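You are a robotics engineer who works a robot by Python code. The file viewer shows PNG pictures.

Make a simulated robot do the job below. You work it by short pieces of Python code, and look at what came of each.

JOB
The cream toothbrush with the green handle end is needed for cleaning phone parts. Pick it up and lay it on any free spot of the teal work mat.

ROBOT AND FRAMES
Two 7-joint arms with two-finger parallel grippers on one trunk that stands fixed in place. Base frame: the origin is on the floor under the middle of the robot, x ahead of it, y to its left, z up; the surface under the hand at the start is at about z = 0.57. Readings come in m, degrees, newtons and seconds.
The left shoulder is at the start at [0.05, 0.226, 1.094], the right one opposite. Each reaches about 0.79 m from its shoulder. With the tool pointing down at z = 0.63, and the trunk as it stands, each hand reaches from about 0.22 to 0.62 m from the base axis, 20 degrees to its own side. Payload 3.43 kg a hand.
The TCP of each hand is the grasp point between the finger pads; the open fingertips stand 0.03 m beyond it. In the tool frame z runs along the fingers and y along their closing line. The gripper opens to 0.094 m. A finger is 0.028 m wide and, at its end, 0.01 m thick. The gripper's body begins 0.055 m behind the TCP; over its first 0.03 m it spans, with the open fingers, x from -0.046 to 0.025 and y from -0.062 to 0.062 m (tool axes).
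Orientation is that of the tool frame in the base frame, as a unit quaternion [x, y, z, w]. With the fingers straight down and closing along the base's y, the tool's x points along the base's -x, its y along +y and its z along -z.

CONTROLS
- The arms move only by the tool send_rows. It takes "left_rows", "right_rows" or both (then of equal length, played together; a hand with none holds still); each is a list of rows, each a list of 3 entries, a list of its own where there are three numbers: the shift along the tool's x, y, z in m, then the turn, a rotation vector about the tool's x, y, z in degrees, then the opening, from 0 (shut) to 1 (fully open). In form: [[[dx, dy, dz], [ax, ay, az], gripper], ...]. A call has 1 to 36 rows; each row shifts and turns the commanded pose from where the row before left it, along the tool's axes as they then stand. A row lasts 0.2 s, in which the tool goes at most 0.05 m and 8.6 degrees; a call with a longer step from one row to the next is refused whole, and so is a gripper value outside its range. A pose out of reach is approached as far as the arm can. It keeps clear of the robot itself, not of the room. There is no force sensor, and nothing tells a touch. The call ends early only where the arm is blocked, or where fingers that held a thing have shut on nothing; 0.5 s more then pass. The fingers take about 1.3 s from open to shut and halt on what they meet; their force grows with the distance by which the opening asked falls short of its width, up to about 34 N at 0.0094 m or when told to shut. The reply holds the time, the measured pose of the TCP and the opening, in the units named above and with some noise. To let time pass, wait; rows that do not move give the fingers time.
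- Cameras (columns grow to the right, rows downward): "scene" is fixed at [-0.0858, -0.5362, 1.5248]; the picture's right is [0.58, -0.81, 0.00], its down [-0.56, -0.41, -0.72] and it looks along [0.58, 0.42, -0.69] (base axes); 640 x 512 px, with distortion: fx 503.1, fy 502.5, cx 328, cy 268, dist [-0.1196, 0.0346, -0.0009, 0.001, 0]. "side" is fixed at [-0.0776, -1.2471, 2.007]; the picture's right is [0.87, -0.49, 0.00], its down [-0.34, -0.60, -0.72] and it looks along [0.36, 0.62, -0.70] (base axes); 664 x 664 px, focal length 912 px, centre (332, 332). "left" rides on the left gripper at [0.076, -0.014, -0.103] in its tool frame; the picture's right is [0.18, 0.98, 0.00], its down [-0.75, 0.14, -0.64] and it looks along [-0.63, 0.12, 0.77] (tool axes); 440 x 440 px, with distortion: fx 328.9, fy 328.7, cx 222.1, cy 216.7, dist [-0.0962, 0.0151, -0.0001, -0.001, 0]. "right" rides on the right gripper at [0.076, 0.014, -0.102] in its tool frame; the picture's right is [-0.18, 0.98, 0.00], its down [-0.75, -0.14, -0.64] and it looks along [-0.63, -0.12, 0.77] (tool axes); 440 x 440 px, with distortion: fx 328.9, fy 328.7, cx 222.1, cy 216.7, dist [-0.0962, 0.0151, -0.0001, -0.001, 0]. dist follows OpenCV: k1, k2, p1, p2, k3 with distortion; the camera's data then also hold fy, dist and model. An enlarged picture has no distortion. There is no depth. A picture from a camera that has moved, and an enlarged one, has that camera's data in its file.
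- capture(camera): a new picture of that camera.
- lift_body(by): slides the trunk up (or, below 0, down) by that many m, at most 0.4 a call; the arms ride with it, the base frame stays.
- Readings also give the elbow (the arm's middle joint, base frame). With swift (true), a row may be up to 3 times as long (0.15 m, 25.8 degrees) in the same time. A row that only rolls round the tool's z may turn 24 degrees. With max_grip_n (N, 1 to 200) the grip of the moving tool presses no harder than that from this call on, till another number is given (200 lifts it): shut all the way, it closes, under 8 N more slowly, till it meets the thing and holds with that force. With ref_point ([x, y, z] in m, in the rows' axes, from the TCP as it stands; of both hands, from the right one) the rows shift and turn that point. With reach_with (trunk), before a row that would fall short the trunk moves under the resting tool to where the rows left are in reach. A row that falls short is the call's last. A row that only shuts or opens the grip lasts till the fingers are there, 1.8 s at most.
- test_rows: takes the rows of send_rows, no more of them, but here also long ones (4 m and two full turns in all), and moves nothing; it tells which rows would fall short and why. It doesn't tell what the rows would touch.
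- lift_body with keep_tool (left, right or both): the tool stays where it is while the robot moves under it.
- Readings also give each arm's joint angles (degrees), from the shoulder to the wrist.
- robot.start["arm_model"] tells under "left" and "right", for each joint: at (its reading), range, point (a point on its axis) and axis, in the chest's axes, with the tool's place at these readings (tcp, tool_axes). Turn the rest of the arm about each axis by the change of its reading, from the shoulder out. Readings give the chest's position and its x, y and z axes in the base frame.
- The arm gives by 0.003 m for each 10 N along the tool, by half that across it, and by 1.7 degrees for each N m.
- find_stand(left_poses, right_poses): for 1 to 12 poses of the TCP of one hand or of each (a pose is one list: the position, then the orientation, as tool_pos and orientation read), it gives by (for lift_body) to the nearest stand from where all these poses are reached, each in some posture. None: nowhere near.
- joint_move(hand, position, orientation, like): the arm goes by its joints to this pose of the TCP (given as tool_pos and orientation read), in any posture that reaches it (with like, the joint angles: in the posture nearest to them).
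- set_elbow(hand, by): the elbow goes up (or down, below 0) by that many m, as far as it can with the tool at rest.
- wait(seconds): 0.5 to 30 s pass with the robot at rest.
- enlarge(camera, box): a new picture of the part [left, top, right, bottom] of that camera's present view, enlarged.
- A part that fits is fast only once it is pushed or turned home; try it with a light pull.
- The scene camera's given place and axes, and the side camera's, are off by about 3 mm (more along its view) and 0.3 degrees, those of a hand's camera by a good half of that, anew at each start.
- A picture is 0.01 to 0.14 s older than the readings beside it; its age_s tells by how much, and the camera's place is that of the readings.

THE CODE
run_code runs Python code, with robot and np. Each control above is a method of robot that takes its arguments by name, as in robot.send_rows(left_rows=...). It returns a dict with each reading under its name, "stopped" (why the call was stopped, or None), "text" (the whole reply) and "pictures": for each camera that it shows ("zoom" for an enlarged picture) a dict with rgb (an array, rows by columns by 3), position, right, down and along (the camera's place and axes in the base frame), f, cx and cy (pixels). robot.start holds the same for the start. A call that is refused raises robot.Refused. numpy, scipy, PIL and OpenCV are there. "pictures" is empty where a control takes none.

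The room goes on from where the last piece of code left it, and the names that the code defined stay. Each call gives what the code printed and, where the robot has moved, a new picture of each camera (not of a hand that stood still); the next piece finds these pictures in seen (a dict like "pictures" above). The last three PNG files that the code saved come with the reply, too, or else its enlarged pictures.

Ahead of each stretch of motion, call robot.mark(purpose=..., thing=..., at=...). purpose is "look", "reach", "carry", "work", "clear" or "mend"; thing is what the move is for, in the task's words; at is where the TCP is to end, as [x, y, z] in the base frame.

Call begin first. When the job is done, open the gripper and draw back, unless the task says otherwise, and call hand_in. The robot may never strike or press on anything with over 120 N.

Request:
begin()

```text
The code runs in /workdir/runs/start0.
clock: 0.0
left_tool_pos: [0.481, 0.0623, 0.9895]
left_orientation: [0.0, 1.0, 0.0, 0.0]
left_grip_width: 0.0941
left_joint angles: [95.5, 20.7, -81.8, 84.7, -85.8, 100.6, -115.3]
left_elbow: [0.3403, 0.3125, 1.1263]
right_tool_pos: [0.4765, -0.3066, 0.9326]
right_orientation: [0.0, 1.0, 0.0, 0.0]
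right_grip_width: 0.094
right_joint angles: [71.5, 53.3, -58.8, 94.3, -100.1, 106.7, -143.5]
right_elbow: [0.2386, -0.458, 1.0422]
trunk travel left (down, up): [-0.122, 0.145]
chest position: [0.0006, -0.001, 1.0947]
chest axes: [[1.0, 0.0, 0.0], [0.0, 1.0, 0.0], [0.0, 0.0, 1.0]]
at 0 s; pictures: scene, right, left, side
```

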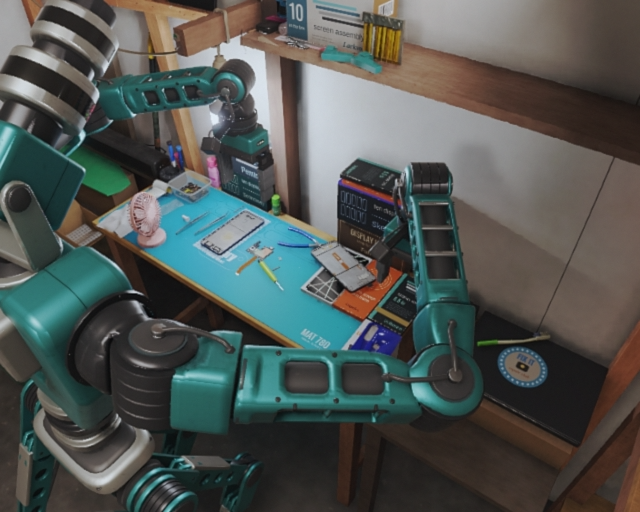

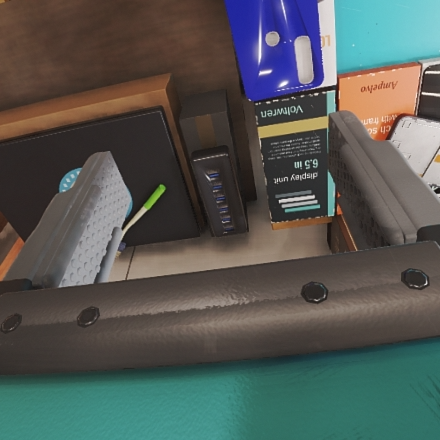

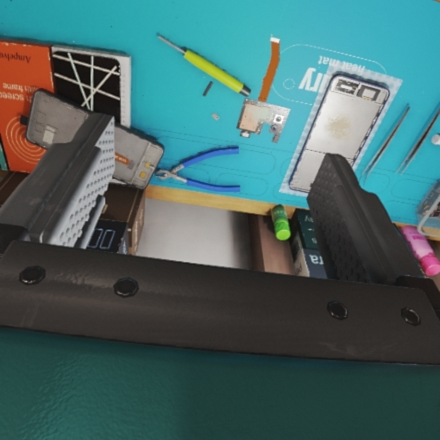

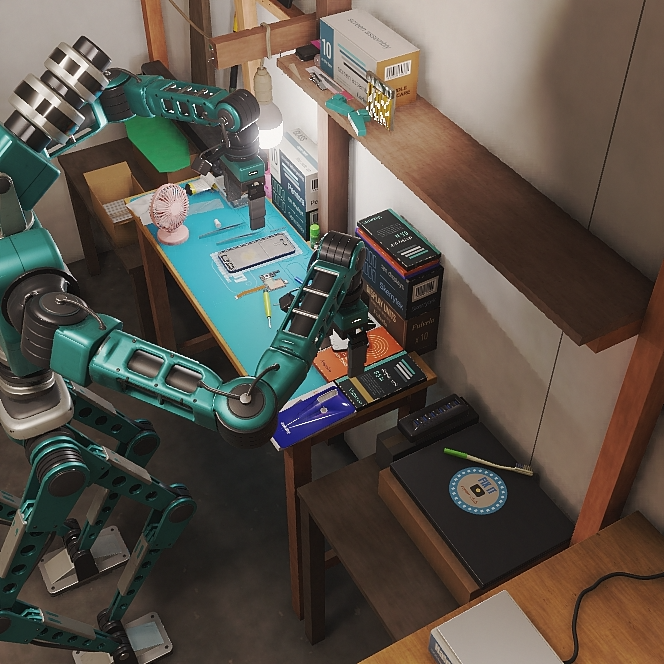

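```python
print(robot.start.keys())
print(robot.start['arm_model'])
for k,p in robot.start['pictures'].items():
    print(k,{a:b for a,b in p.items() if a!='rgb'})
z1=robot.enlarge(camera='side',box=[420,410,560,550])
z2=robot.enlarge(camera='scene',box=[455,295,575,415])
z3=robot.enlarge(camera='right',box=[80,150,200,270])
for z in (z1,z2,z3):
    print({a:b for a,b in z['pictures']['zoom'].items() if a!='rgb'}, z['pictures']['zoom']['rgb'].shape)
```

```text
dict_keys(['stopped', 'text', 'clock', 'left_tool_pos', 'left_orientation', 'left_grip_width', 'left_joint angles', 'left_elbow', 'right_tool_pos', 'right_orientation', 'right_grip_width', 'right_joint angles', 'right_elbow', 'trunk travel left (down, up)', 'chest position', 'chest axes', 'pictures', 'arm_model'])
{'left': {'at': [95.46, 20.73, -81.77, 84.65, -85.77, 100.55, -115.33], 'range': [[-66.0, 170.0], [-23.0, 147.0], [-147.0, 147.0], [2.0, 144.0], [-164.0, 164.0], [-115.0, 115.0], [-172.0, 172.0]], 'point': [[0.05, 0.1612, 0.0], [0.05, 0.2256, 0.0], [0.1349, 0.2579, 0.0081], [0.3395, 0.3147, 0.0305], [0.397, 0.2398, 0.0492], [0.4811, 0.0622, 0.0859], [0.4811, 0.0622, 0.0309]], 'axis': [[0.0, -1.0, 0.0], [-0.0951, 0.0, 0.9955], [-0.931, -0.354, -0.089], [0.1446, -0.1339, -0.9804], [-0.4204, 0.8886, -0.1833], [0.904, 0.4276, -0.0004], [0.0003, 0.0003, 1.0]], 'slides': [False, False, False, False, False, False, False], 'tcp': [0.481, 0.0621, -0.1041], 'tool_axes': [[-1.0, 0.0002, 0.0003], [0.0002, 1.0, -0.0003], [-0.0003, -0.0003, -1.0]]}, 'right': {'at': [71.47, 53.31, -58.83, 94.34, -100.13, 106.65, -143.45], 'range': [[-66.0, 170.0], [-23.0, 147.0], [-147.0, 147.0], [2.0, 144.0], [-164.0, 164.0], [-115.0, 115.0], [-172.0, 172.0]], 'point': [[0.05, -0.1612, 0.0], [0.05, -0.2256, 0.0], [0.1016, -0.2987, -0.0173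], [0.2384, -0.459, -0.0522], [0.3234, -0.4206, -0.0287], [0.4773, -0.3066, 0.0286], [0.4773, -0.3066, -0.0264]], 'axis': [[0.0, -1.0, 0.0], [-0.3178, 0.0, -0.9482], [0.5665, -0.8019, -0.1899], [-0.1216, -0.3092, 0.9432], [0.7699, 0.5704, 0.2862], [-0.5953, 0.8035, 0.0002], [-0.0004, 0.0, -1.0]], 'slides': [False, False, False, False, False, False, False], 'tcp': [0.4772, -0.3066, -0.1614], 'tool_axes': [[-1.0, 0.0002, 0.0004], [0.0002, 1.0, 0.0], [-0.0004, 0.0, -1.0]]}}
scene {'position': array([-0.0858, -0.5362,  1.5248]), 'right': array([ 0.5839, -0.8118,  0.    ]), 'down': array([-0.5637, -0.4054, -0.7196]), 'along': array([ 0.5842,  0.4202, -0.6944]), 'f': 503.1, 'cx': 328.0, 'cy': 268.0, 'fy': 502.5, 'dist': array([-0.1196,  0.0346, -0.0009,  0.001 ,  0.    ]), 'model': 'radial', 'age_s': 0.082}
right {'position': array([ 0.4005, -0.2911,  1.0346]), 'right': array([ 0.1847,  0.9828, -0.001 ]), 'down': array([ 0.7539, -0.1411,  0.6416]), 'along': array([ 0.6304, -0.1193, -0.767 ]), 'f': 328.9, 'cx': 222.1, 'cy': 216.7, 'fy': 328.7, 'dist': array([-0.0962,  0.0151, -0.0001, -0.001 ,  0.    ]), 'model': 'radial', 'age_s': 0.042}
left {'position': array([0.4041, 0.0479, 1.0934]), 'right': array([-1.851e-01,  9.827e-01, -9.000e-04]), 'down': array([0.7533, 0.1424, 0.6421]), 'along': array([ 0.631 ,  0.1182, -0.7666]), 'f': 328.9, 'cx': 222.1, 'cy': 216.7, 'fy': 328.7, 'dist': array([-0.0962,  0.0151, -0.0001, -0.001 ,  0.    ]), 'model': 'radial', 'age_s': 0.038}
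side {'position': array([-0.0776, -1.2471,  2.007 ]), 'right': array([ 0.8691, -0.4946,  0.    ]), 'down': array([-0.3438, -0.6041, -0.7189]), 'along': array([ 0.3556,  0.6248, -0.6951]), 'f': 912.2, 'cx': 332.0, 'cy': 332.0, 'age_s': 0.06}
{'position': array([-0.0776, -1.2471,  2.007 ]), 'right': array([ 0.8691, -0.4946,  0.    ]), 'down': array([-0.3438, -0.6041, -0.7189]), 'along': array([ 0.3556,  0.6248, -0.6951]), 'f': 4326.3, 'cx': -417.4, 'cy': -369.9, 'age_s': 0.06} (664, 664, 3)
{'position': array([-0.0858, -0.5362,  1.5248]), 'right': array([ 0.5839, -0.8118,  0.    ]), 'down': array([-0.5637, -0.4054, -0.7196]), 'along': array([ 0.5842,  0.4202, -0.6944]), 'f': 2048.5, 'cx': -462.6, 'cy': -111.1, 'age_s': 0.082} (512, 640, 3)
{'position': array([ 0.4005, -0.2911,  1.0346]), 'right': array([ 0.1847,  0.9828, -0.001 ]), 'down': array([ 0.7539, -0.1411,  0.6416]), 'along': array([ 0.6304, -0.1193, -0.767 ]), 'f': 1176.5, 'cx': 518.9, 'cy': 244.4, 'age_s': 0.042} (440, 440, 3)
at 0 s; pictures: 002_zoom.png, 003_zoom.png, 004_zoom.png
```

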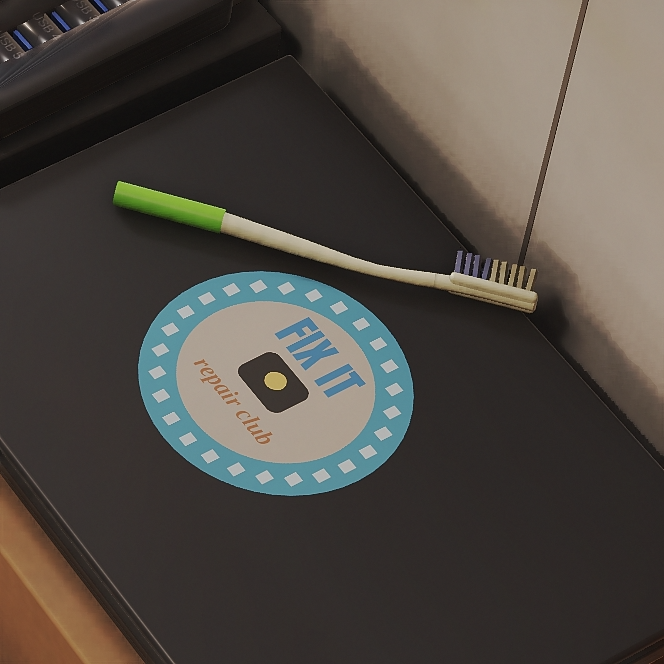

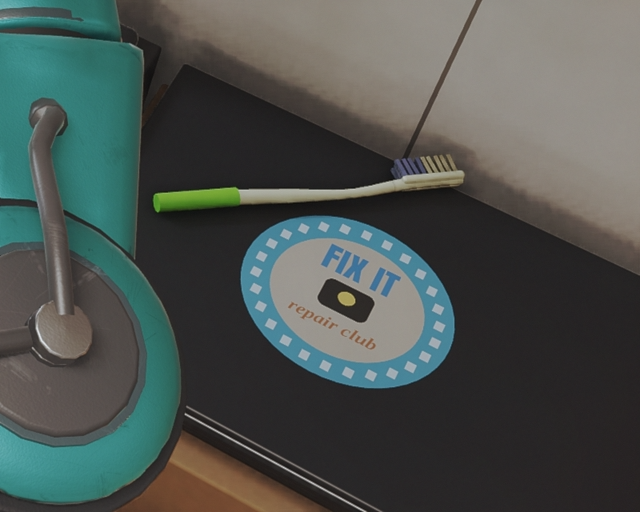

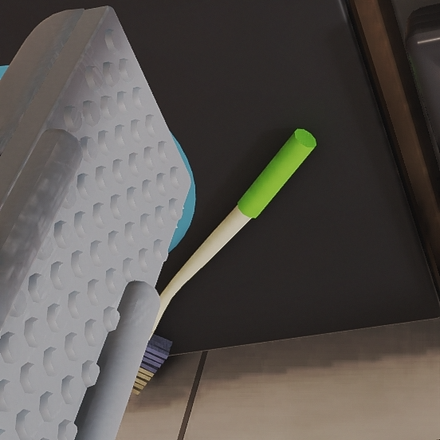

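```python
import cv2
from scipy.spatial.transform import Rotation as R
def ray(p,u,v):
    fy=p.get('fy',p['f'])
    if p.get('dist') is not None:
        K=np.array([[p['f'],0,p['cx']],[0,fy,p['cy']],[0,0,1]])
        x,y=cv2.undistortPoints(np.array([[[u,v]]],float),K,np.array(p['dist'])).ravel()
    else:
        x,y=(u-p['cx'])/p['f'],(v-p['cy'])/fy
    d=x*np.array(p['right'])+y*np.array(p['down'])+np.array(p['along'])
    return np.array(p['position']),d/np.linalg.norm(d)
def tri(*obs):
    A=np.zeros((3,3));b=np.zeros(3);rs=[ray(*o) for o in obs]
    for o,d in rs:
        M=np.eye(3)-np.outer(d,d);A+=M;b+=M@o
    X=np.linalg.solve(A,b)
    return X.round(4),[round(float(np.linalg.norm(np.cross(X-o,d))),4) for o,d in rs]
def onz(p,u,v,z):
    o,d=ray(p,u,v);return (o+d*(z-o[2])/d[2]).round(4)
def proj(p,X):
    X=np.array(X,float)-p['position'];x,y,z=X@p['right'],X@p['down'],X@p['along']
    x/=z;y/=z
    if p.get('dist') is not None:
        k1,k2,p1,p2,k3=p['dist'];r=x*x+y*y;s=1+k1*r+k2*r*r+k3*r**3
        x,y=x*s+2*p1*x*y+p2*(r+2*x*x),y*s+p1*(r+2*y*y)+2*p2*x*y
    return np.array([p['f']*x+p['cx'],p.get('fy',p['f'])*y+p['cy']])
Z1,Z2,Z3=[z['pictures']['zoom'] for z in (z1,z2,z3)]
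S=robot.start['pictures']
print('green end',tri((Z1,117,194),(Z2,157,203),(Z3,305,138)))
print('green/cream',tri((Z1,223,221),(Z2,239,197),(Z3,247,210)))
print('head tip',tri((Z1,536,303),(Z2,464,178)))
print('head start',tri((Z1,450,283),(Z2,402,185)))
print('laptop corner',tri((Z1,291,55),(Z2,185,65)))
print('sticker dot',tri((Z1,275,380),(Z2,346,299)))
from PIL import Image
for k in ('scene','side','right'):
    Image.fromarray(S[k]['rgb']).resize((S[k]['rgb'].shape[1]*2,S[k]['rgb'].shape[0]*2),Image.LANCZOS).save(f'{k}_big.png')
```

```text
green end (array([ 0.637 , -0.4182,  0.6624]), [0.0022, 0.0026, 0.0021])
green/cream (array([ 0.6646, -0.4511,  0.6642]), [0.0022, 0.002, 0.0023])
head tip (array([ 0.7484, -0.5414,  0.6592]), [0.0014, 0.0014])
head start (array([ 0.7267, -0.5162,  0.6571]), [0.0014, 0.0014])
laptop corner (array([ 0.7456, -0.388 ,  0.6506]), [0.001, 0.001])
sticker dot (array([ 0.6428, -0.5174,  0.6524]), [0.0014, 0.0014])
at 0 s; pictures: scene_big.png, side_big.png, right_big.png
```

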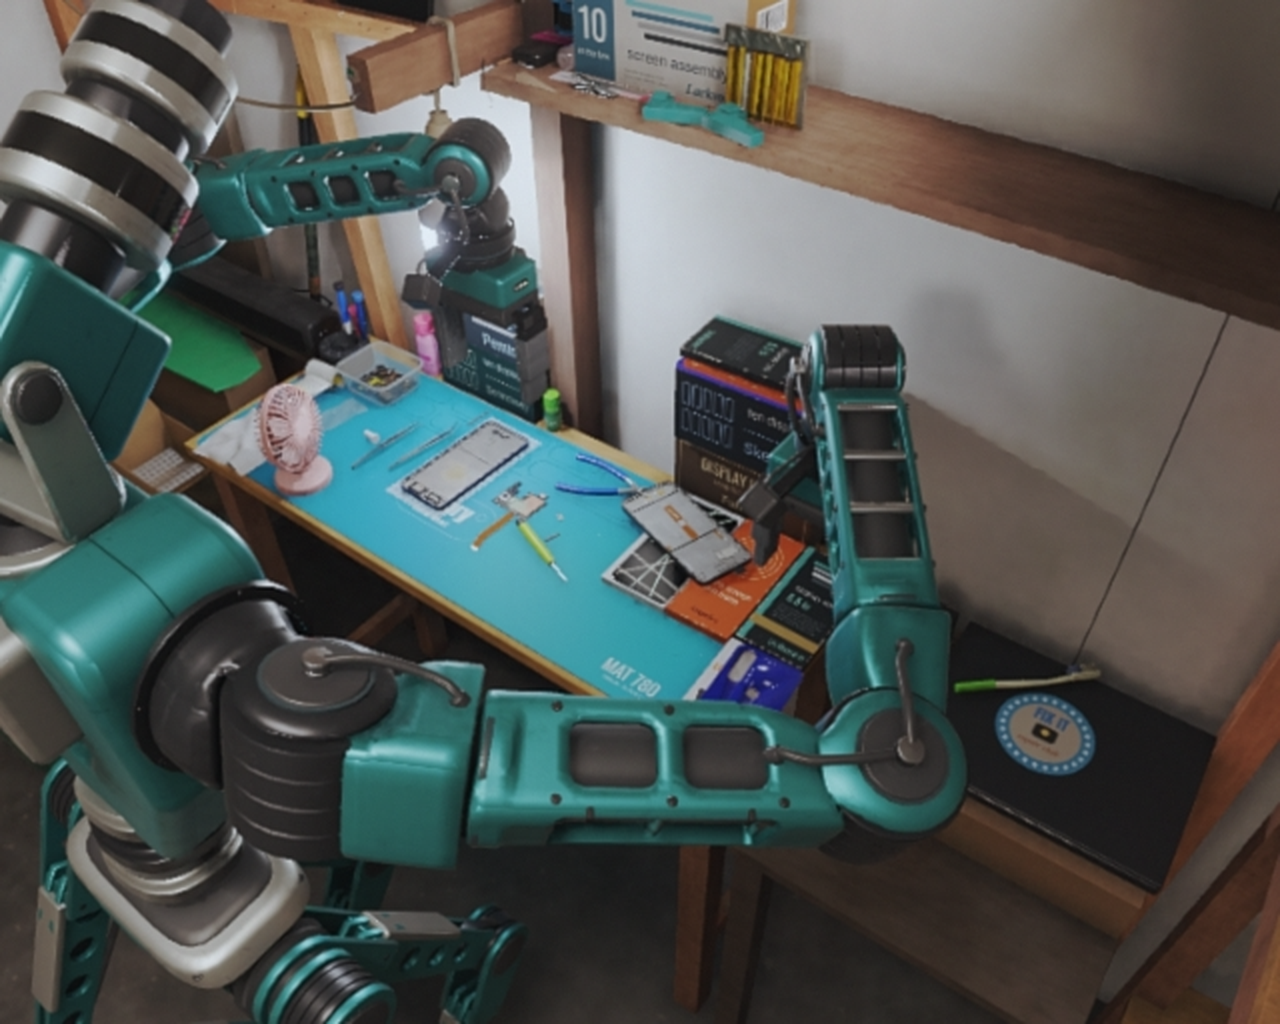

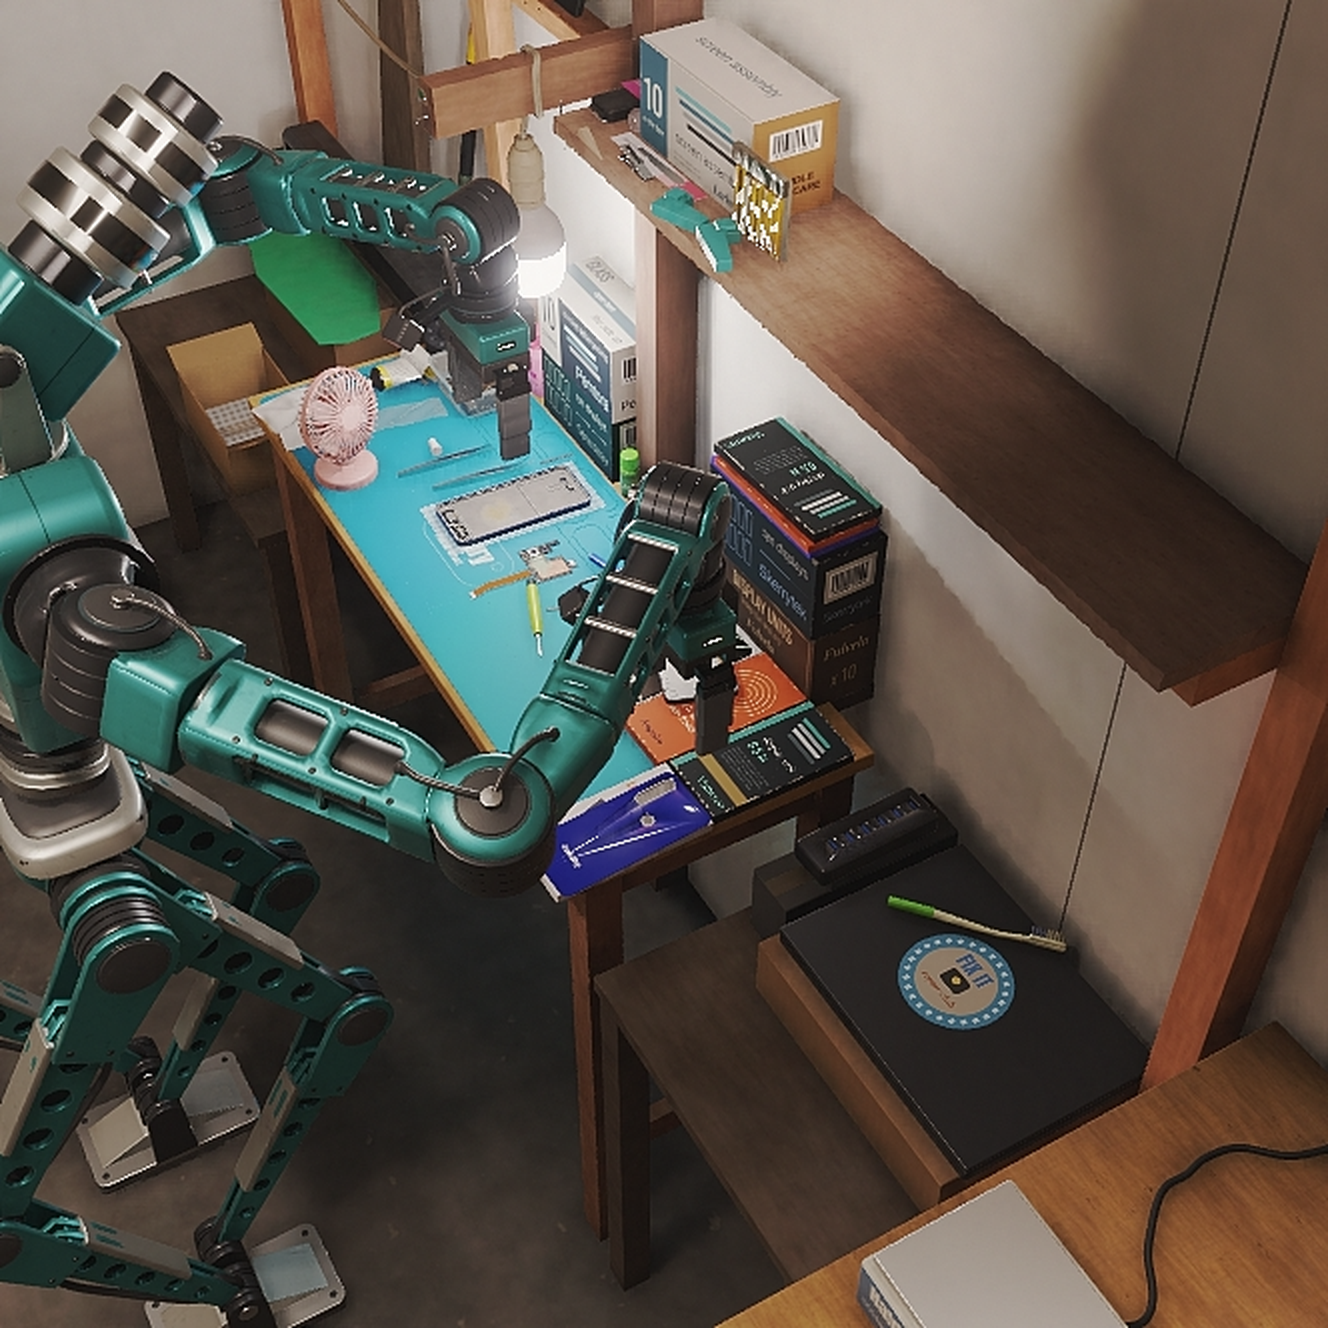

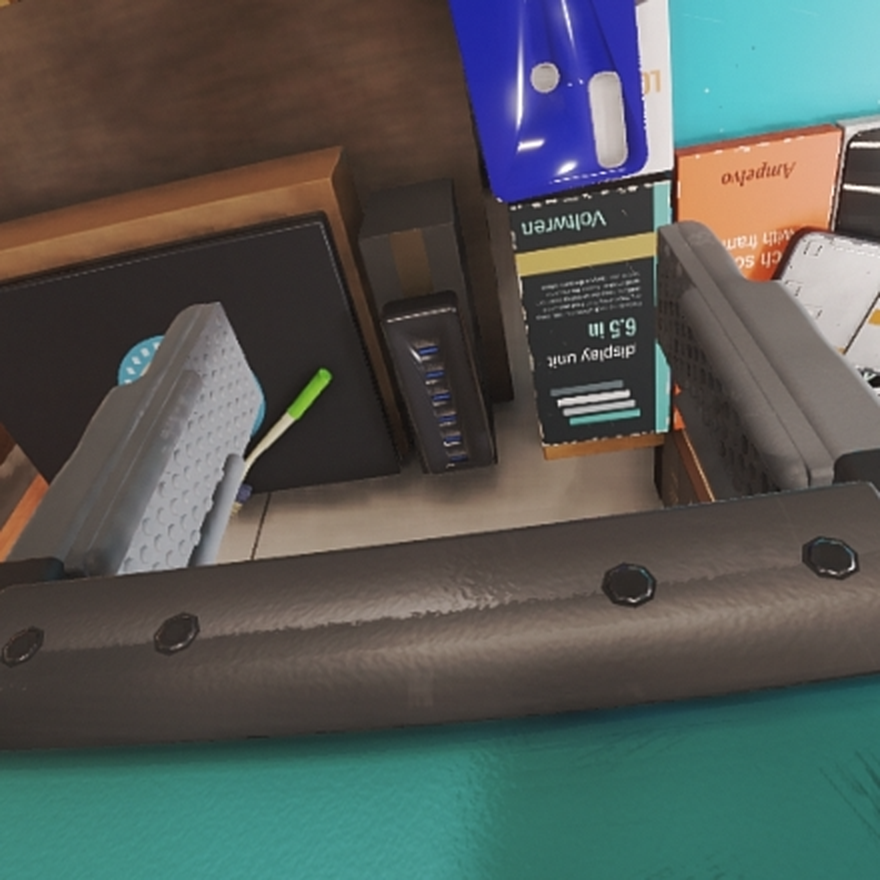

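```python
z4=robot.enlarge(camera='side',box=[190,230,400,440])
z5=robot.enlarge(camera='scene',box=[200,200,420,376])
z6=robot.enlarge(camera='left',box=[60,0,320,260])
Z4,Z5,Z6=[z['pictures']['zoom'] for z in (z4,z5,z6)]
```

```text
at 0 s; pictures: 005_zoom.png, 006_zoom.png, 007_zoom.png
```

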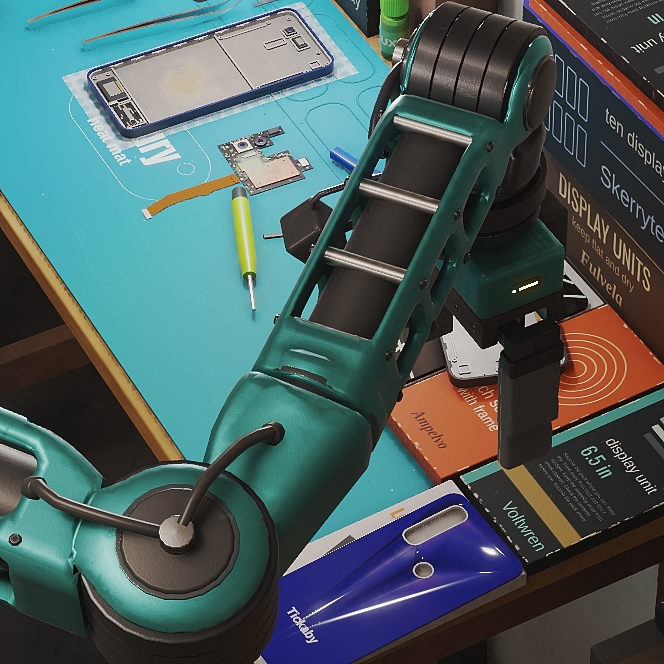

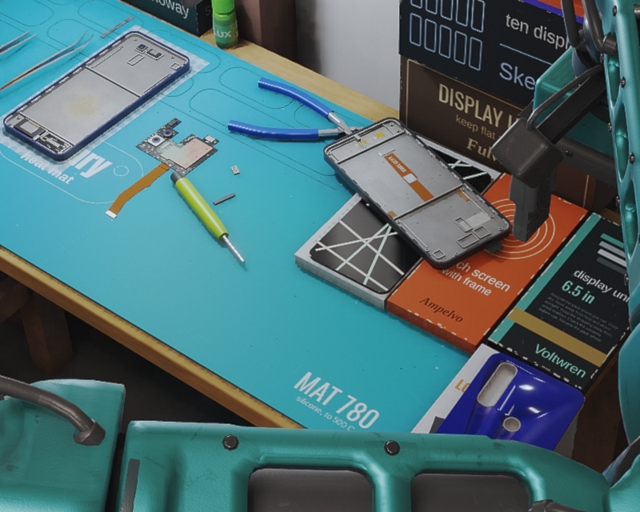

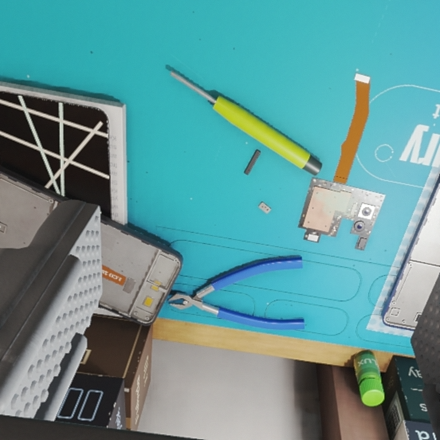

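```python
print('driver tip',tri((Z4,254,320),(Z5,244,267),(Z6,166,67)))
print('flex end',tri((Z4,146,214),(Z5,111,214),(Z6,362,78)))
print('circle',tri((Z4,185,169),(Z5,121,171),(Z6,384,153)))
print('orange box corner',tri((Z4,436,474),(Z5,474,344),(S['right'],339,75)))
zm=0.78
for zm in (0.77,0.78):
  print(zm)
  for n,(u,v) in dict(edge1=(0,246),edge2=(303,427),white=(296,265),org=(470,354),blue1=(412,431),blue2=(481,345),tip=(244,267),flex=(111,214),text=(335,400)).items():
    print(n,onz(Z5,u,v,zm))
print('shelf corner left',tri((S['scene'],241,33),(S['side'],278,58)))
print('stack top corners',tri((S['scene'],340,175),(S['side'],357,223)),tri((S['scene'],359,158),(S['side'],389,209)))
print('hub',tri((S['right'],193,152),(S['side'],412,436)),tri((S['right'],226,146),(S['side'],398,420)))
```

```text
driver tip (array([ 0.4819, -0.0082,  0.7047]), [0.003, 0.0036, 0.003])
flex end (array([0.4651, 0.119 , 0.7037]), [0.0018, 0.0019, 0.0023])
circle (array([0.5087, 0.1487, 0.7027]), [0.0017, 0.0017, 0.0024])
orange box corner (array([ 0.5098, -0.199 ,  0.718 ]), [0.0009, 0.0014, 0.0006])
0.77
edge1 [0.3492 0.111  0.77  ]
edge2 [ 0.3491 -0.1676  0.77  ]
white [ 0.46   -0.0755  0.77  ]
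org [ 0.4635 -0.222   0.77  ]
blue1 [ 0.3876 -0.2266  0.77  ]
blue2 [ 0.4745 -0.2238  0.77  ]
tip [ 0.4367 -0.0464  0.77  ]
flex [0.4208 0.0683 0.77  ]
text [ 0.3788 -0.1713  0.77  ]
0.78
edge1 [0.3435 0.1024 0.78  ]
edge2 [ 0.3434 -0.1725  0.78  ]
white [ 0.4528 -0.0816  0.78  ]
org [ 0.4562 -0.2262  0.78  ]
blue1 [ 0.3814 -0.2307  0.78  ]
blue2 [ 0.4671 -0.2279  0.78  ]
tip [ 0.4298 -0.0529  0.78  ]
flex [0.4141 0.0603 0.78  ]
text [ 0.3726 -0.1761  0.78  ]
shelf corner left (array([0.6097, 0.1651, 1.2004]), [0.0029, 0.0029])
stack top corners (array([ 0.6776, -0.0196,  0.9145]), [0.0013, 0.0013]) (array([ 0.7511, -0.0203,  0.9214]), [0.0008, 0.0008])
hub (array([ 0.5953, -0.3647,  0.6676]), [0.0034, 0.0034]) (array([ 0.5914, -0.3219,  0.673 ]), [0.003, 0.003])
at 0 s; pictures: none, as the robot has not moved
```

```python
zm=0.703
for n,(u,v) in dict(edge1=(0,246),edge2=(303,427),white=(296,265),org=(470,354),blue1=(412,431),blue2=(481,345),tip=(244,267),flex=(111,214),text=(335,400)).items():
    print(n,onz(Z5,u,v,zm))
print('shelf right front', onz(S['side'],580,344,1.2), 'shelf back',onz(S['side'],650,283,1.2),onz(S['side'],420,97,1.2))
# wall seam
for p,a,b in ((Z1,(585,0),(523,265)),(Z2,(480,0),(407,155))):
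    pass
def plane(p,a,b):
    o,d1=ray(p,*a);_,d2=ray(p,*b);n=np.cross(d1,d2);return n,n@o
n1,c1=plane(Z1,(585,0),(523,265));n2,c2=plane(Z2,(480,0),(407,155));n3,c3=plane(Z3,(205,352),(181,438))
for z in (0.65,0.8):
    print('seam',np.linalg.lstsq(np.array([n1/np.linalg.norm(n1),n2/np.linalg.norm(n2),n3/np.linalg.norm(n3),[0,0,1]]),[c1/np.linalg.norm(n1),c2/np.linalg.norm(n2),c3/np.linalg.norm(n3),z],rcond=None)[0])
A=np.array([0.637,-0.4182,0.6624]);B=np.array([0.7484,-0.5414,0.6592])
d=(B-A);print(np.linalg.norm(d),np.degrees(np.arctan2(d[1],d[0])))
R0=R.from_quat([0,1,0,0])
def ori(yaw,tilt):
    # tilt>0: fingers lean forward (along heading)
    return R.from_euler('z',yaw,degrees=True)*R.from_euler('y',-tilt,degrees=True)*R0
G=A+d/np.linalg.norm(d)*0.065
print(G)
for tilt in (0,10,20,30,40):
    o=ori(-48,tilt);zt=o.apply([0,0,1])
    P=G-zt*0.022
    r=robot.find_stand(right_poses=[list(P)+list(o.as_quat())])
    print(tilt,zt.round(2),P.round(3),r['text'])
```

```text
edge1 [0.3879 0.1685 0.703 ]
edge2 [ 0.3877 -0.1349  0.703 ]
white [ 0.5085 -0.0346  0.703 ]
org [ 0.5122 -0.1941  0.703 ]
blue1 [ 0.4297 -0.1992  0.703 ]
blue2 [ 0.5242 -0.196   0.703 ]
tip [ 0.4831 -0.003   0.703 ]
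flex [0.4657 0.122  0.703 ]
text [ 0.42   -0.1389  0.703 ]
shelf right front [ 0.5952 -0.6946  1.2   ] shelf back [ 0.7547 -0.6511  1.2   ] [ 0.7581 -0.0875  1.2   ]
seam [ 0.76763609 -0.51228861  0.65001753]
seam [ 0.76753174 -0.51170394  0.80000995]
0.16612778214374616 -47.87945826598372
[ 0.68058693 -0.46640386  0.66114795]
0 [ 0.  0. -1.] [ 0.681 -0.466  0.683] by: None
10 [ 0.12 -0.13 -0.98] [ 0.678 -0.464  0.683] by: None
20 [ 0.23 -0.25 -0.94] [ 0.676 -0.461  0.682] by: None
30 [ 0.33 -0.37 -0.87] [ 0.673 -0.458  0.68 ] by: None
40 [ 0.43 -0.48 -0.77] [ 0.671 -0.456  0.678] by: None
at 0 s; pictures: scene, side
```

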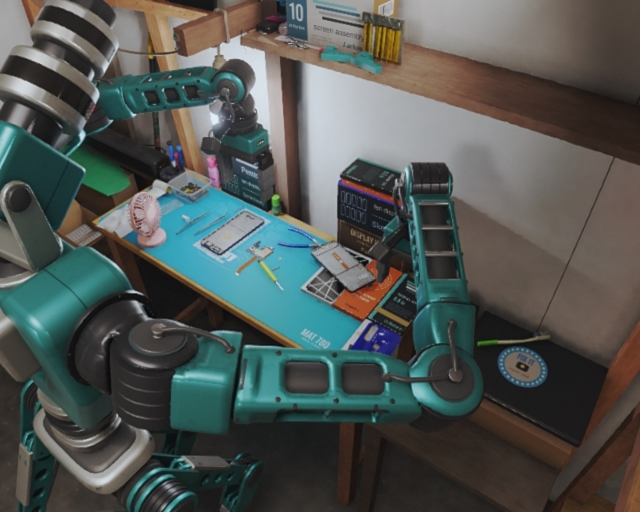

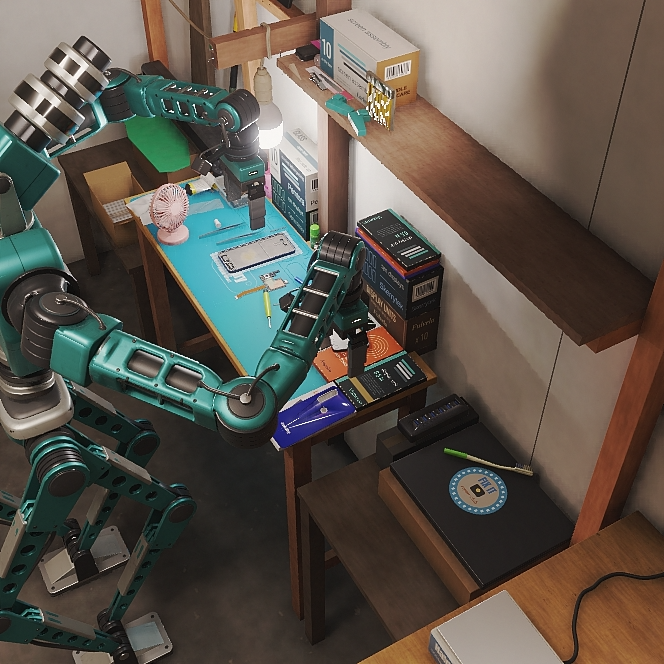

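```python
u=d/np.linalg.norm(d);u[2]=0
for s in (0.02,0.03,0.04,0.05):
  for tilt in (15,20,25,30,35,40):
    G=A+u*s;G[2]=0.659
    o=ori(-48,tilt);zt=o.apply([0,0,1])
    P=G-zt*0.026
    W=P-zt*0.19
    r=robot.find_stand(right_poses=[list(P)+list(o.as_quat())])
    print(s,tilt,P.round(3),round(np.linalg.norm(W-[0.05,-0.226,0.972]),3),r['text'])
print('2view green',tri((Z1,117,194),(Z2,157,203)),tri((Z1,223,221),(Z2,239,197)))
print('laptop corner 3',tri((Z1,291,55),(Z2,185,65),(S['right'],200,236)))
print('bulb socket top',tri((S['scene'],219,56),(S['side'],263,68)))
print('beam end low',tri((S['scene'],184,57),(S['side'],218,69)))
print('fan base',tri((S['scene'],151,237),(S['side'],173,234)))
```

```text
0.02 15 [ 0.646 -0.428  0.684] 0.596 by: None
0.02 20 [ 0.644 -0.426  0.683] 0.582 by: None
0.02 25 [ 0.643 -0.425  0.683] 0.569 by: None
0.02 30 [ 0.642 -0.423  0.682] 0.558 by: -0.1
0.02 35 [ 0.64  -0.422  0.68 ] 0.547 by: -0.1
0.02 40 [ 0.639 -0.421  0.679] 0.539 by: -0.1
0.03 15 [ 0.653 -0.435  0.684] 0.604 by: None
0.03 20 [ 0.651 -0.434  0.683] 0.59 by: None
0.03 25 [ 0.65  -0.432  0.683] 0.577 by: None
0.03 30 [ 0.648 -0.431  0.682] 0.566 by: None
0.03 35 [ 0.647 -0.429  0.68 ] 0.555 by: -0.1
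0.03 40 [ 0.646 -0.428  0.679] 0.546 by: -0.1
0.04 15 [ 0.659 -0.443  0.684] 0.613 by: None
0.04 20 [ 0.658 -0.441  0.683] 0.599 by: None
0.04 25 [ 0.656 -0.44   0.683] 0.586 by: None
0.04 30 [ 0.655 -0.438  0.682] 0.574 by: None
0.04 35 [ 0.654 -0.437  0.68 ] 0.563 by: -0.1
0.04 40 [ 0.653 -0.435  0.679] 0.554 by: -0.1
0.05 15 [ 0.666 -0.45   0.684] 0.621 by: None
0.05 20 [ 0.665 -0.449  0.683] 0.607 by: None
0.05 25 [ 0.663 -0.447  0.683] 0.594 by: None
0.05 30 [ 0.662 -0.446  0.682] 0.582 by: None
0.05 35 [ 0.661 -0.444  0.68 ] 0.571 by: None
0.05 40 [ 0.659 -0.443  0.679] 0.562 by: -0.1
2view green (array([ 0.6397, -0.4157,  0.6568]), [0.0016, 0.0016]) (array([ 0.6664, -0.4494,  0.6597]), [0.0013, 0.0013])
laptop corner 3 (array([ 0.7425, -0.3904,  0.6559]), [0.0016, 0.0022, 0.0018])
bulb socket top (array([0.6157, 0.2438, 1.1399]), [0.0003, 0.0003])
beam end low (array([0.5147, 0.2277, 1.1729]), [0.0015, 0.0015])
fan base (array([0.4312, 0.3901, 0.7053]), [0.0016, 0.0016])
at 0 s; pictures: scene, side
```

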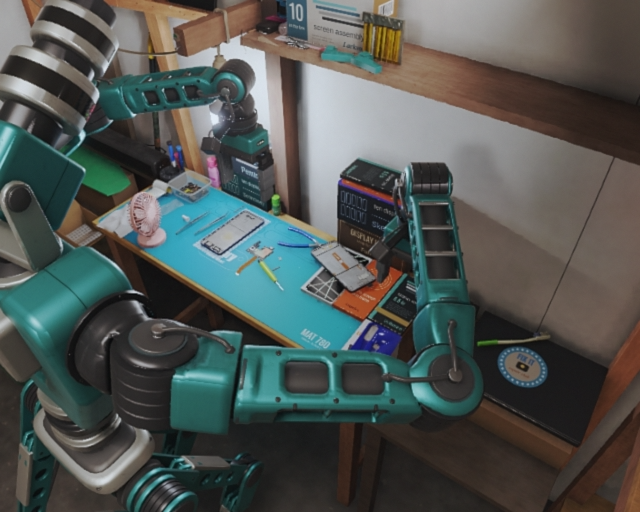

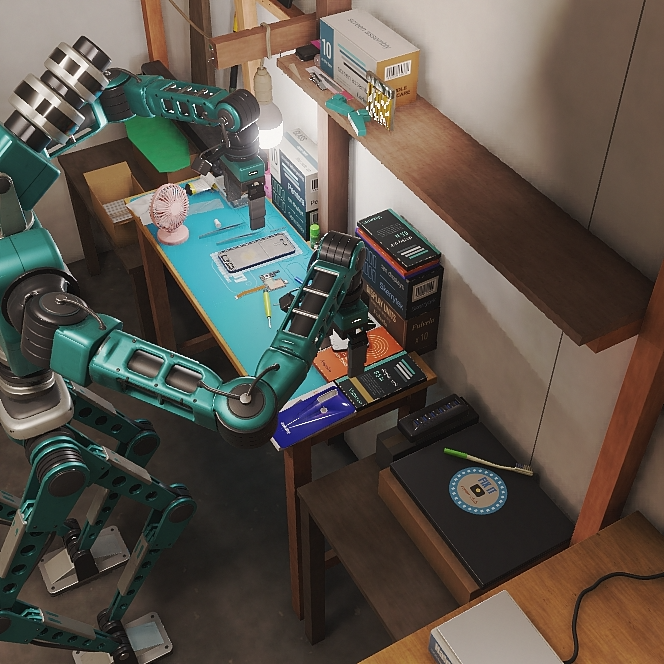

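```python
z7=robot.enlarge(camera='side',box=[265,270,385,390])
z8=robot.enlarge(camera='scene',box=[350,205,450,285])
z9=robot.enlarge(camera='side',box=[320,330,500,510])
Z7,Z8,Z9=[z['pictures']['zoom'] for z in (z7,z8,z9)]
for Z in (Z7,Z8):
    print(proj(Z,S['right']['position']),proj(Z,robot.start['right_tool_pos']))
    T=np.array(robot.start['right_tool_pos'])
    print([proj(Z,T+[dx,dy,-0.03]).round(0) for dx in (-.014,.014) for dy in (-.057,-.047,.047,.057)])
```

```text
[170.23684088 193.3074542 ] [424.73971809 388.35178496]
[array([479., 592.]), array([462., 571.]), array([310., 381.]), array([294., 361.]), array([559., 558.]), array([542., 538.]), array([388., 350.]), array([372., 331.])]
[233.09401119 312.05109531] [401.9256557 464.4092501]
[array([557., 669.]), array([522., 652.]), array([212., 500.]), array([180., 485.]), array([605., 604.]), array([571., 587.]), array([264., 442.]), array([233., 427.])]
at 0 s; pictures: 039_zoom.png, 040_zoom.png, 041_zoom.png
```

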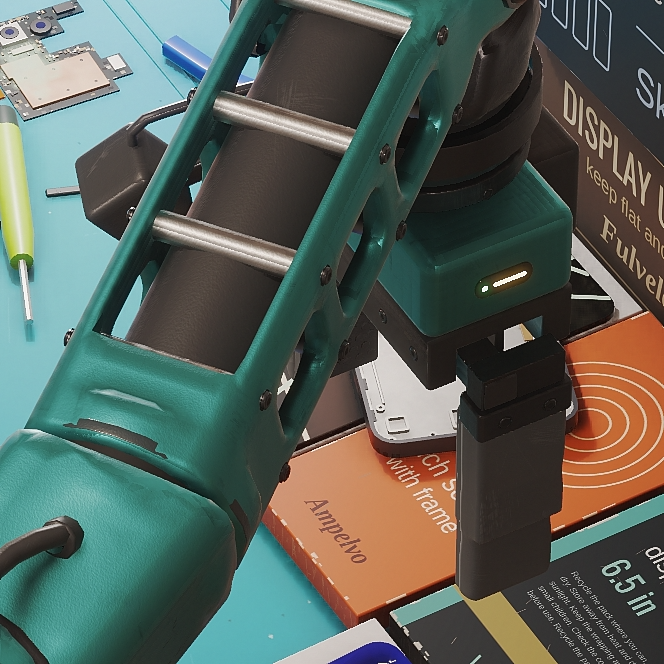

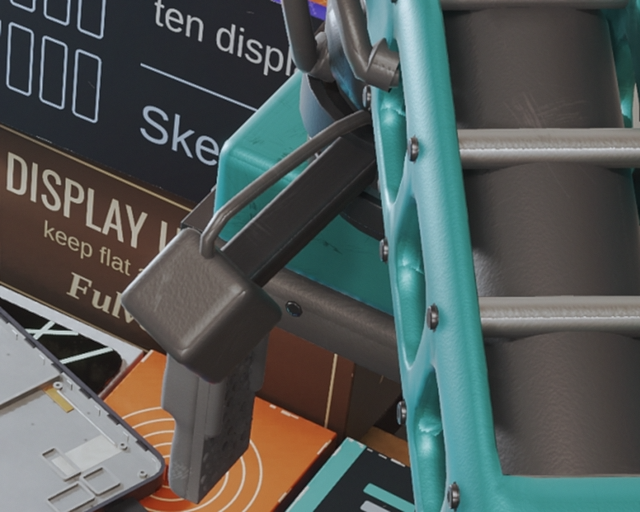

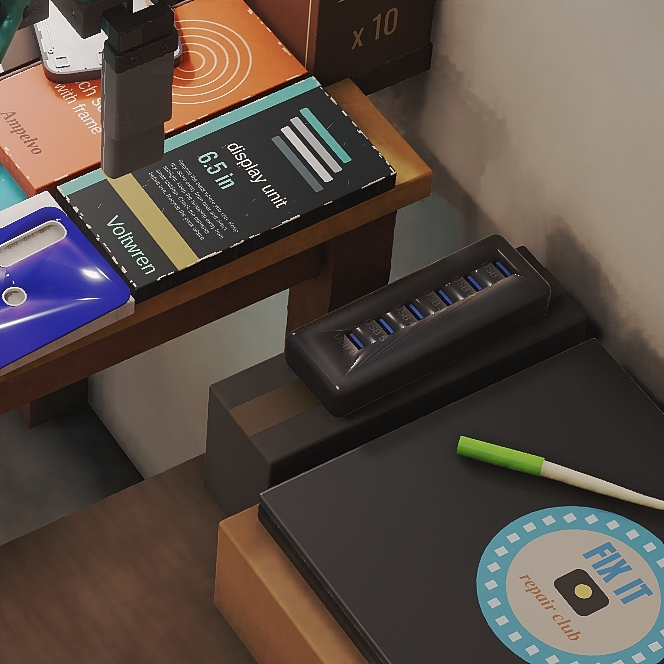

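```python
print('black box near-right top',tri((Z9,135,290),(S['right'],255,102)))
print('black box far-right top',tri((Z9,396,173),(S['right'],271,222)))
print('table far-right corner',tri((Z9,431,172),(S['right'],273,230)))
print('laptop near-left',tri((Z9,260,494),(S['right'],162,109)))
print('green end',tri((Z9,460,444),(Z3,305,138)))
# camera housing corners in tool frame
c0=np.array([0.076,0.014,-0.102]);cr=np.array([-0.18,0.98,0]);cd=np.array([-0.75,-0.14,-0.64]);ca=np.array([-0.63,-0.12,0.77])
HC=np.array([c0+a*cr+b*cd+c*ca for a in(-.016,.016) for b in(-.016,.016) for c in(-0.026,0.0)])
T=np.array(robot.start['right_tool_pos'])
for nm,Z in (('a',Z7),('b',Z8)):
    im=Z['rgb'].copy()
    for h in HC:
        cv2.circle(im,tuple(int(x) for x in proj(Z,T+R0.apply(h))),4,(255,0,0),-1)
    Image.fromarray(im).save(f'h{nm}.png')
for s,tilt in ((0.03,30),(0.025,27),(0.035,32),(0.04,35)):
    G=A+u*s;G[2]=0.659
    o=ori(-48,tilt);P=G-o.apply([0,0,1])*0.026
    print(s,tilt,P.round(3));print((P+o.apply(HC)).round(3)[[4,5,6,7,0,1]])
```

```text
black box near-right top (array([ 0.5264, -0.281 ,  0.7055]), [0.0007, 0.0007])
black box far-right top (array([ 0.6868, -0.2808,  0.7093]), [0.0013, 0.0013])
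table far-right corner (array([ 0.7118, -0.2794,  0.6969]), [0.0023, 0.0023])
laptop near-left (array([ 0.5352, -0.3901,  0.653 ]), [0.0, 0.0])
green end (array([ 0.6369, -0.4194,  0.6633]), [0.0013, 0.0013])
0.03 30 [ 0.648 -0.431  0.682]
[[ 0.578 -0.3    0.728]
 [ 0.592 -0.321  0.718]
 [ 0.582 -0.311  0.757]
 [ 0.596 -0.331  0.748]
 [ 0.552 -0.318  0.725]
 [ 0.565 -0.338  0.716]]
0.025 27 [ 0.646 -0.428  0.682]
[[ 0.577 -0.3    0.736]
 [ 0.591 -0.319  0.725]
 [ 0.582 -0.312  0.765]
 [ 0.596 -0.331  0.754]
 [ 0.551 -0.317  0.733]
 [ 0.564 -0.336  0.723]]
0.035 32 [ 0.651 -0.434  0.681]
[[ 0.58  -0.302  0.722]
 [ 0.594 -0.323  0.714]
 [ 0.583 -0.313  0.752]
 [ 0.597 -0.333  0.744]
 [ 0.553 -0.32   0.719]
 [ 0.568 -0.34   0.711]]
0.04 35 [ 0.654 -0.437  0.68 ]
[[ 0.581 -0.304  0.714]
 [ 0.596 -0.324  0.707]
 [ 0.583 -0.313  0.744]
 [ 0.598 -0.333  0.737]
 [ 0.555 -0.321  0.71 ]
 [ 0.569 -0.342  0.703]]
at 0 s; pictures: ha.png, hb.png
```

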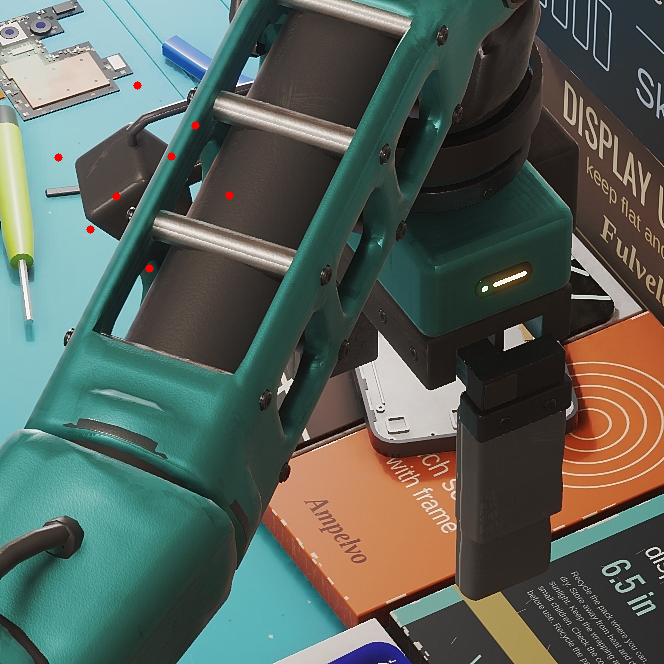

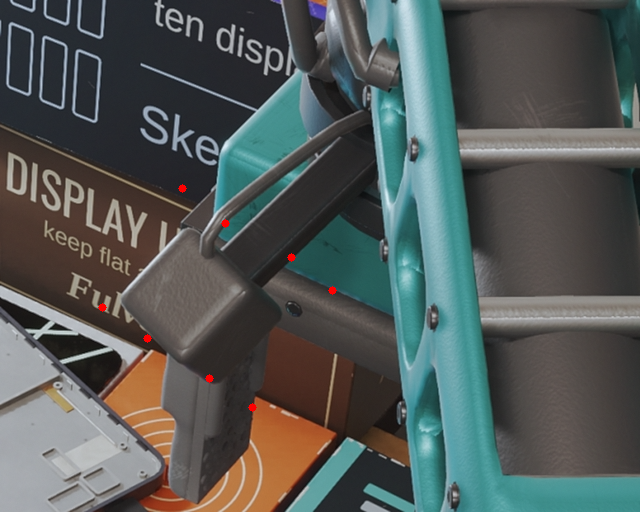

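```python
from scipy.spatial.transform import Slerp
from math import comb
def rows_from(P0,O0,poses,grips):
    rows=[];P=np.array(P0,float);O=O0
    for (p,o),g in zip(poses,grips):
        rows.append([O.inv().apply(p-P).tolist(),np.degrees((O.inv()*o).as_rotvec()).tolist(),float(g)])
        P,O=p,o
    return rows
def ease(t): return 0.35*t+0.65*(3*t*t-2*t**3)
def path(ctrl,O0,O1,n,g0,g1,rot_end=1.0):
    ctrl=np.array(ctrl,float);m=len(ctrl)-1
    sl=Slerp([0,1],R.concatenate([O0,O1]));poses=[];gs=[]
    for i in range(1,n+1):
        t=min(1.0,ease(i/n))
        p=sum(comb(m,k)*t**k*(1-t)**(m-k)*ctrl[k] for k in range(m+1))
        tt=min(1,t/rot_end)
        poses.append((p,sl(tt)));gs.append(g0+(g1-g0)*tt)
    rows=rows_from(ctrl[0],O0,poses,gs)
    print('max step',max(np.linalg.norm(r[0]) for r in rows).round(4),max(np.linalg.norm(r[1]) for r in rows).round(2))
    return rows,poses
Op=ori(-70,30);Pp=np.array([0.428,-0.05,0.738])
rows,_=path([T,[0.43,-0.1,0.76],Pp],R0,Op,14,1,1)
print(robot.test_rows(right_rows=rows)['text'])
Og=ori(-48,30)
Pg=A+u*0.022;Pg[2]=0.654+0.033+0.002
print(Pg)
# same grasp as seen from a trunk lowered by 0.12
up=np.array([0,0,0.12])
rows,_=path([T,Pg+up+[-0.02,0.02,0.1],Pg+up],R0,Og,14,1,0.45)
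print(robot.test_rows(right_rows=rows)['text'])
for s in (0.03,0.04,0.05):
    Q=A+u*s;Q[2]=Pg[2]
    rows,_=path([T,Q+up+[-0.02,0.02,0.1],Q+up],R0,Og,14,1,0.45)
    print(s,robot.test_rows(right_rows=rows)['text'])
```

```text
max step 0.0365 7.1
every row is in reach
[ 0.6517525  -0.43451515  0.689     ]
max step 0.026 5.29
every row is in reach
max step 0.027 5.29
0.03 every row is in reach
max step 0.0281 5.29
0.04 every row is in reach
max step 0.0293 5.29
0.05 every row is in reach
at 0 s; pictures: scene, side
```

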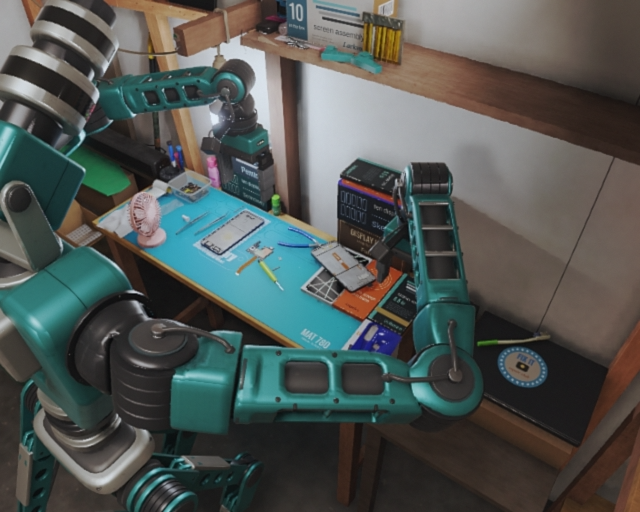

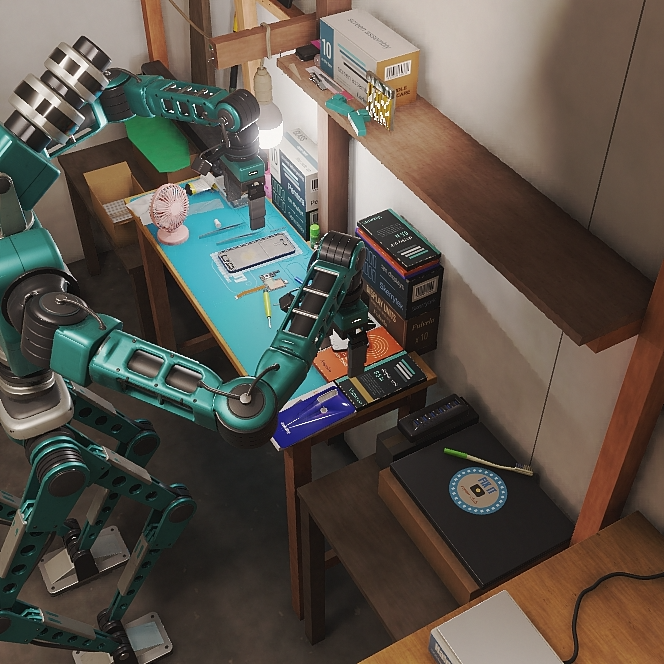

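```python
Pg=A+u*0.027;Pg[2]=0.689
robot.mark(purpose='reach',thing='cream toothbrush with the green handle end',at=Pg.round(4).tolist())
r=robot.lift_body(by=-0.12);print(r['text'])
P0=np.array(r['right_tool_pos']);O0=R.from_quat(r['right_orientation'])
Ppre=Pg+[0,0,0.035]-u*0.008
rows,_=path([P0,Ppre+[-0.03,0.02,0.08],Ppre],O0,Og,11,1,0.45,rot_end=0.92)
t=robot.test_rows(right_rows=rows)['text'];print(t)
if 'every row' in t and r['stopped'] is None:
    r=robot.send_rows(right_rows=rows);print(r['text'])
```

```text
clock: 1.9
left_tool_pos: [0.4808, 0.0623, 0.8707]
left_orientation: [0.0, 1.0, -0.001, 0.0]
left_grip_width: 0.0941
left_joint angles: [95.1, 20.7, -81.2, 84.7, -86.2, 100.8, -115.3]
left_elbow: [0.3402, 0.3135, 1.0028]
right_tool_pos: [0.4779, -0.307, 0.8132]
right_orientation: [0.0, 1.0, 0.0, 0.0]
right_grip_width: 0.094
right_joint angles: [71.1, 53.2, -58.3, 94.4, -100.4, 106.9, -143.5]
right_elbow: [0.2376, -0.4595, 0.9185]
trunk travel left (down, up): [-0.002, 0.265]
chest position: [-0.0003, -0.0006, 0.9751]
chest axes: [[1.0, 0.0, 0.0], [0.0, 1.0, 0.0], [0.0, 0.0, 1.0]]
max step 0.0308 7.33
every row is in reach
clock: 4.6
left_tool_pos: [0.4809, 0.0623, 0.8703]
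left_orientation: [0.0, 1.0, 0.0, 0.0]
left_grip_width: 0.0941
left_joint angles: [95.2, 20.7, -81.2, 84.6, -86.1, 101.0, -115.3]
left_elbow: [0.3422, 0.3153, 1.0026]
right_tool_pos: [0.6483, -0.4328, 0.7237]
right_orientation: [0.394, 0.882, -0.106, 0.235]
right_grip_width: 0.0419
right_joint angles: [72.6, 37.5, -70.1, 50.0, -132.8, 73.2, -117.1]
right_elbow: [0.2923, -0.3974, 0.9016]
right joints allow a turn about the tool's z of: [300.0, -60.0]
trunk travel left (down, up): [-0.002, 0.265]
chest position: [0.0001, -0.0006, 0.9723]
chest axes: [[1.0, 0.0, 0.0], [0.0, 1.0, 0.0], [0.0, 0.0, 1.0]]
at 5 s; pictures: scene, right, left, side
```

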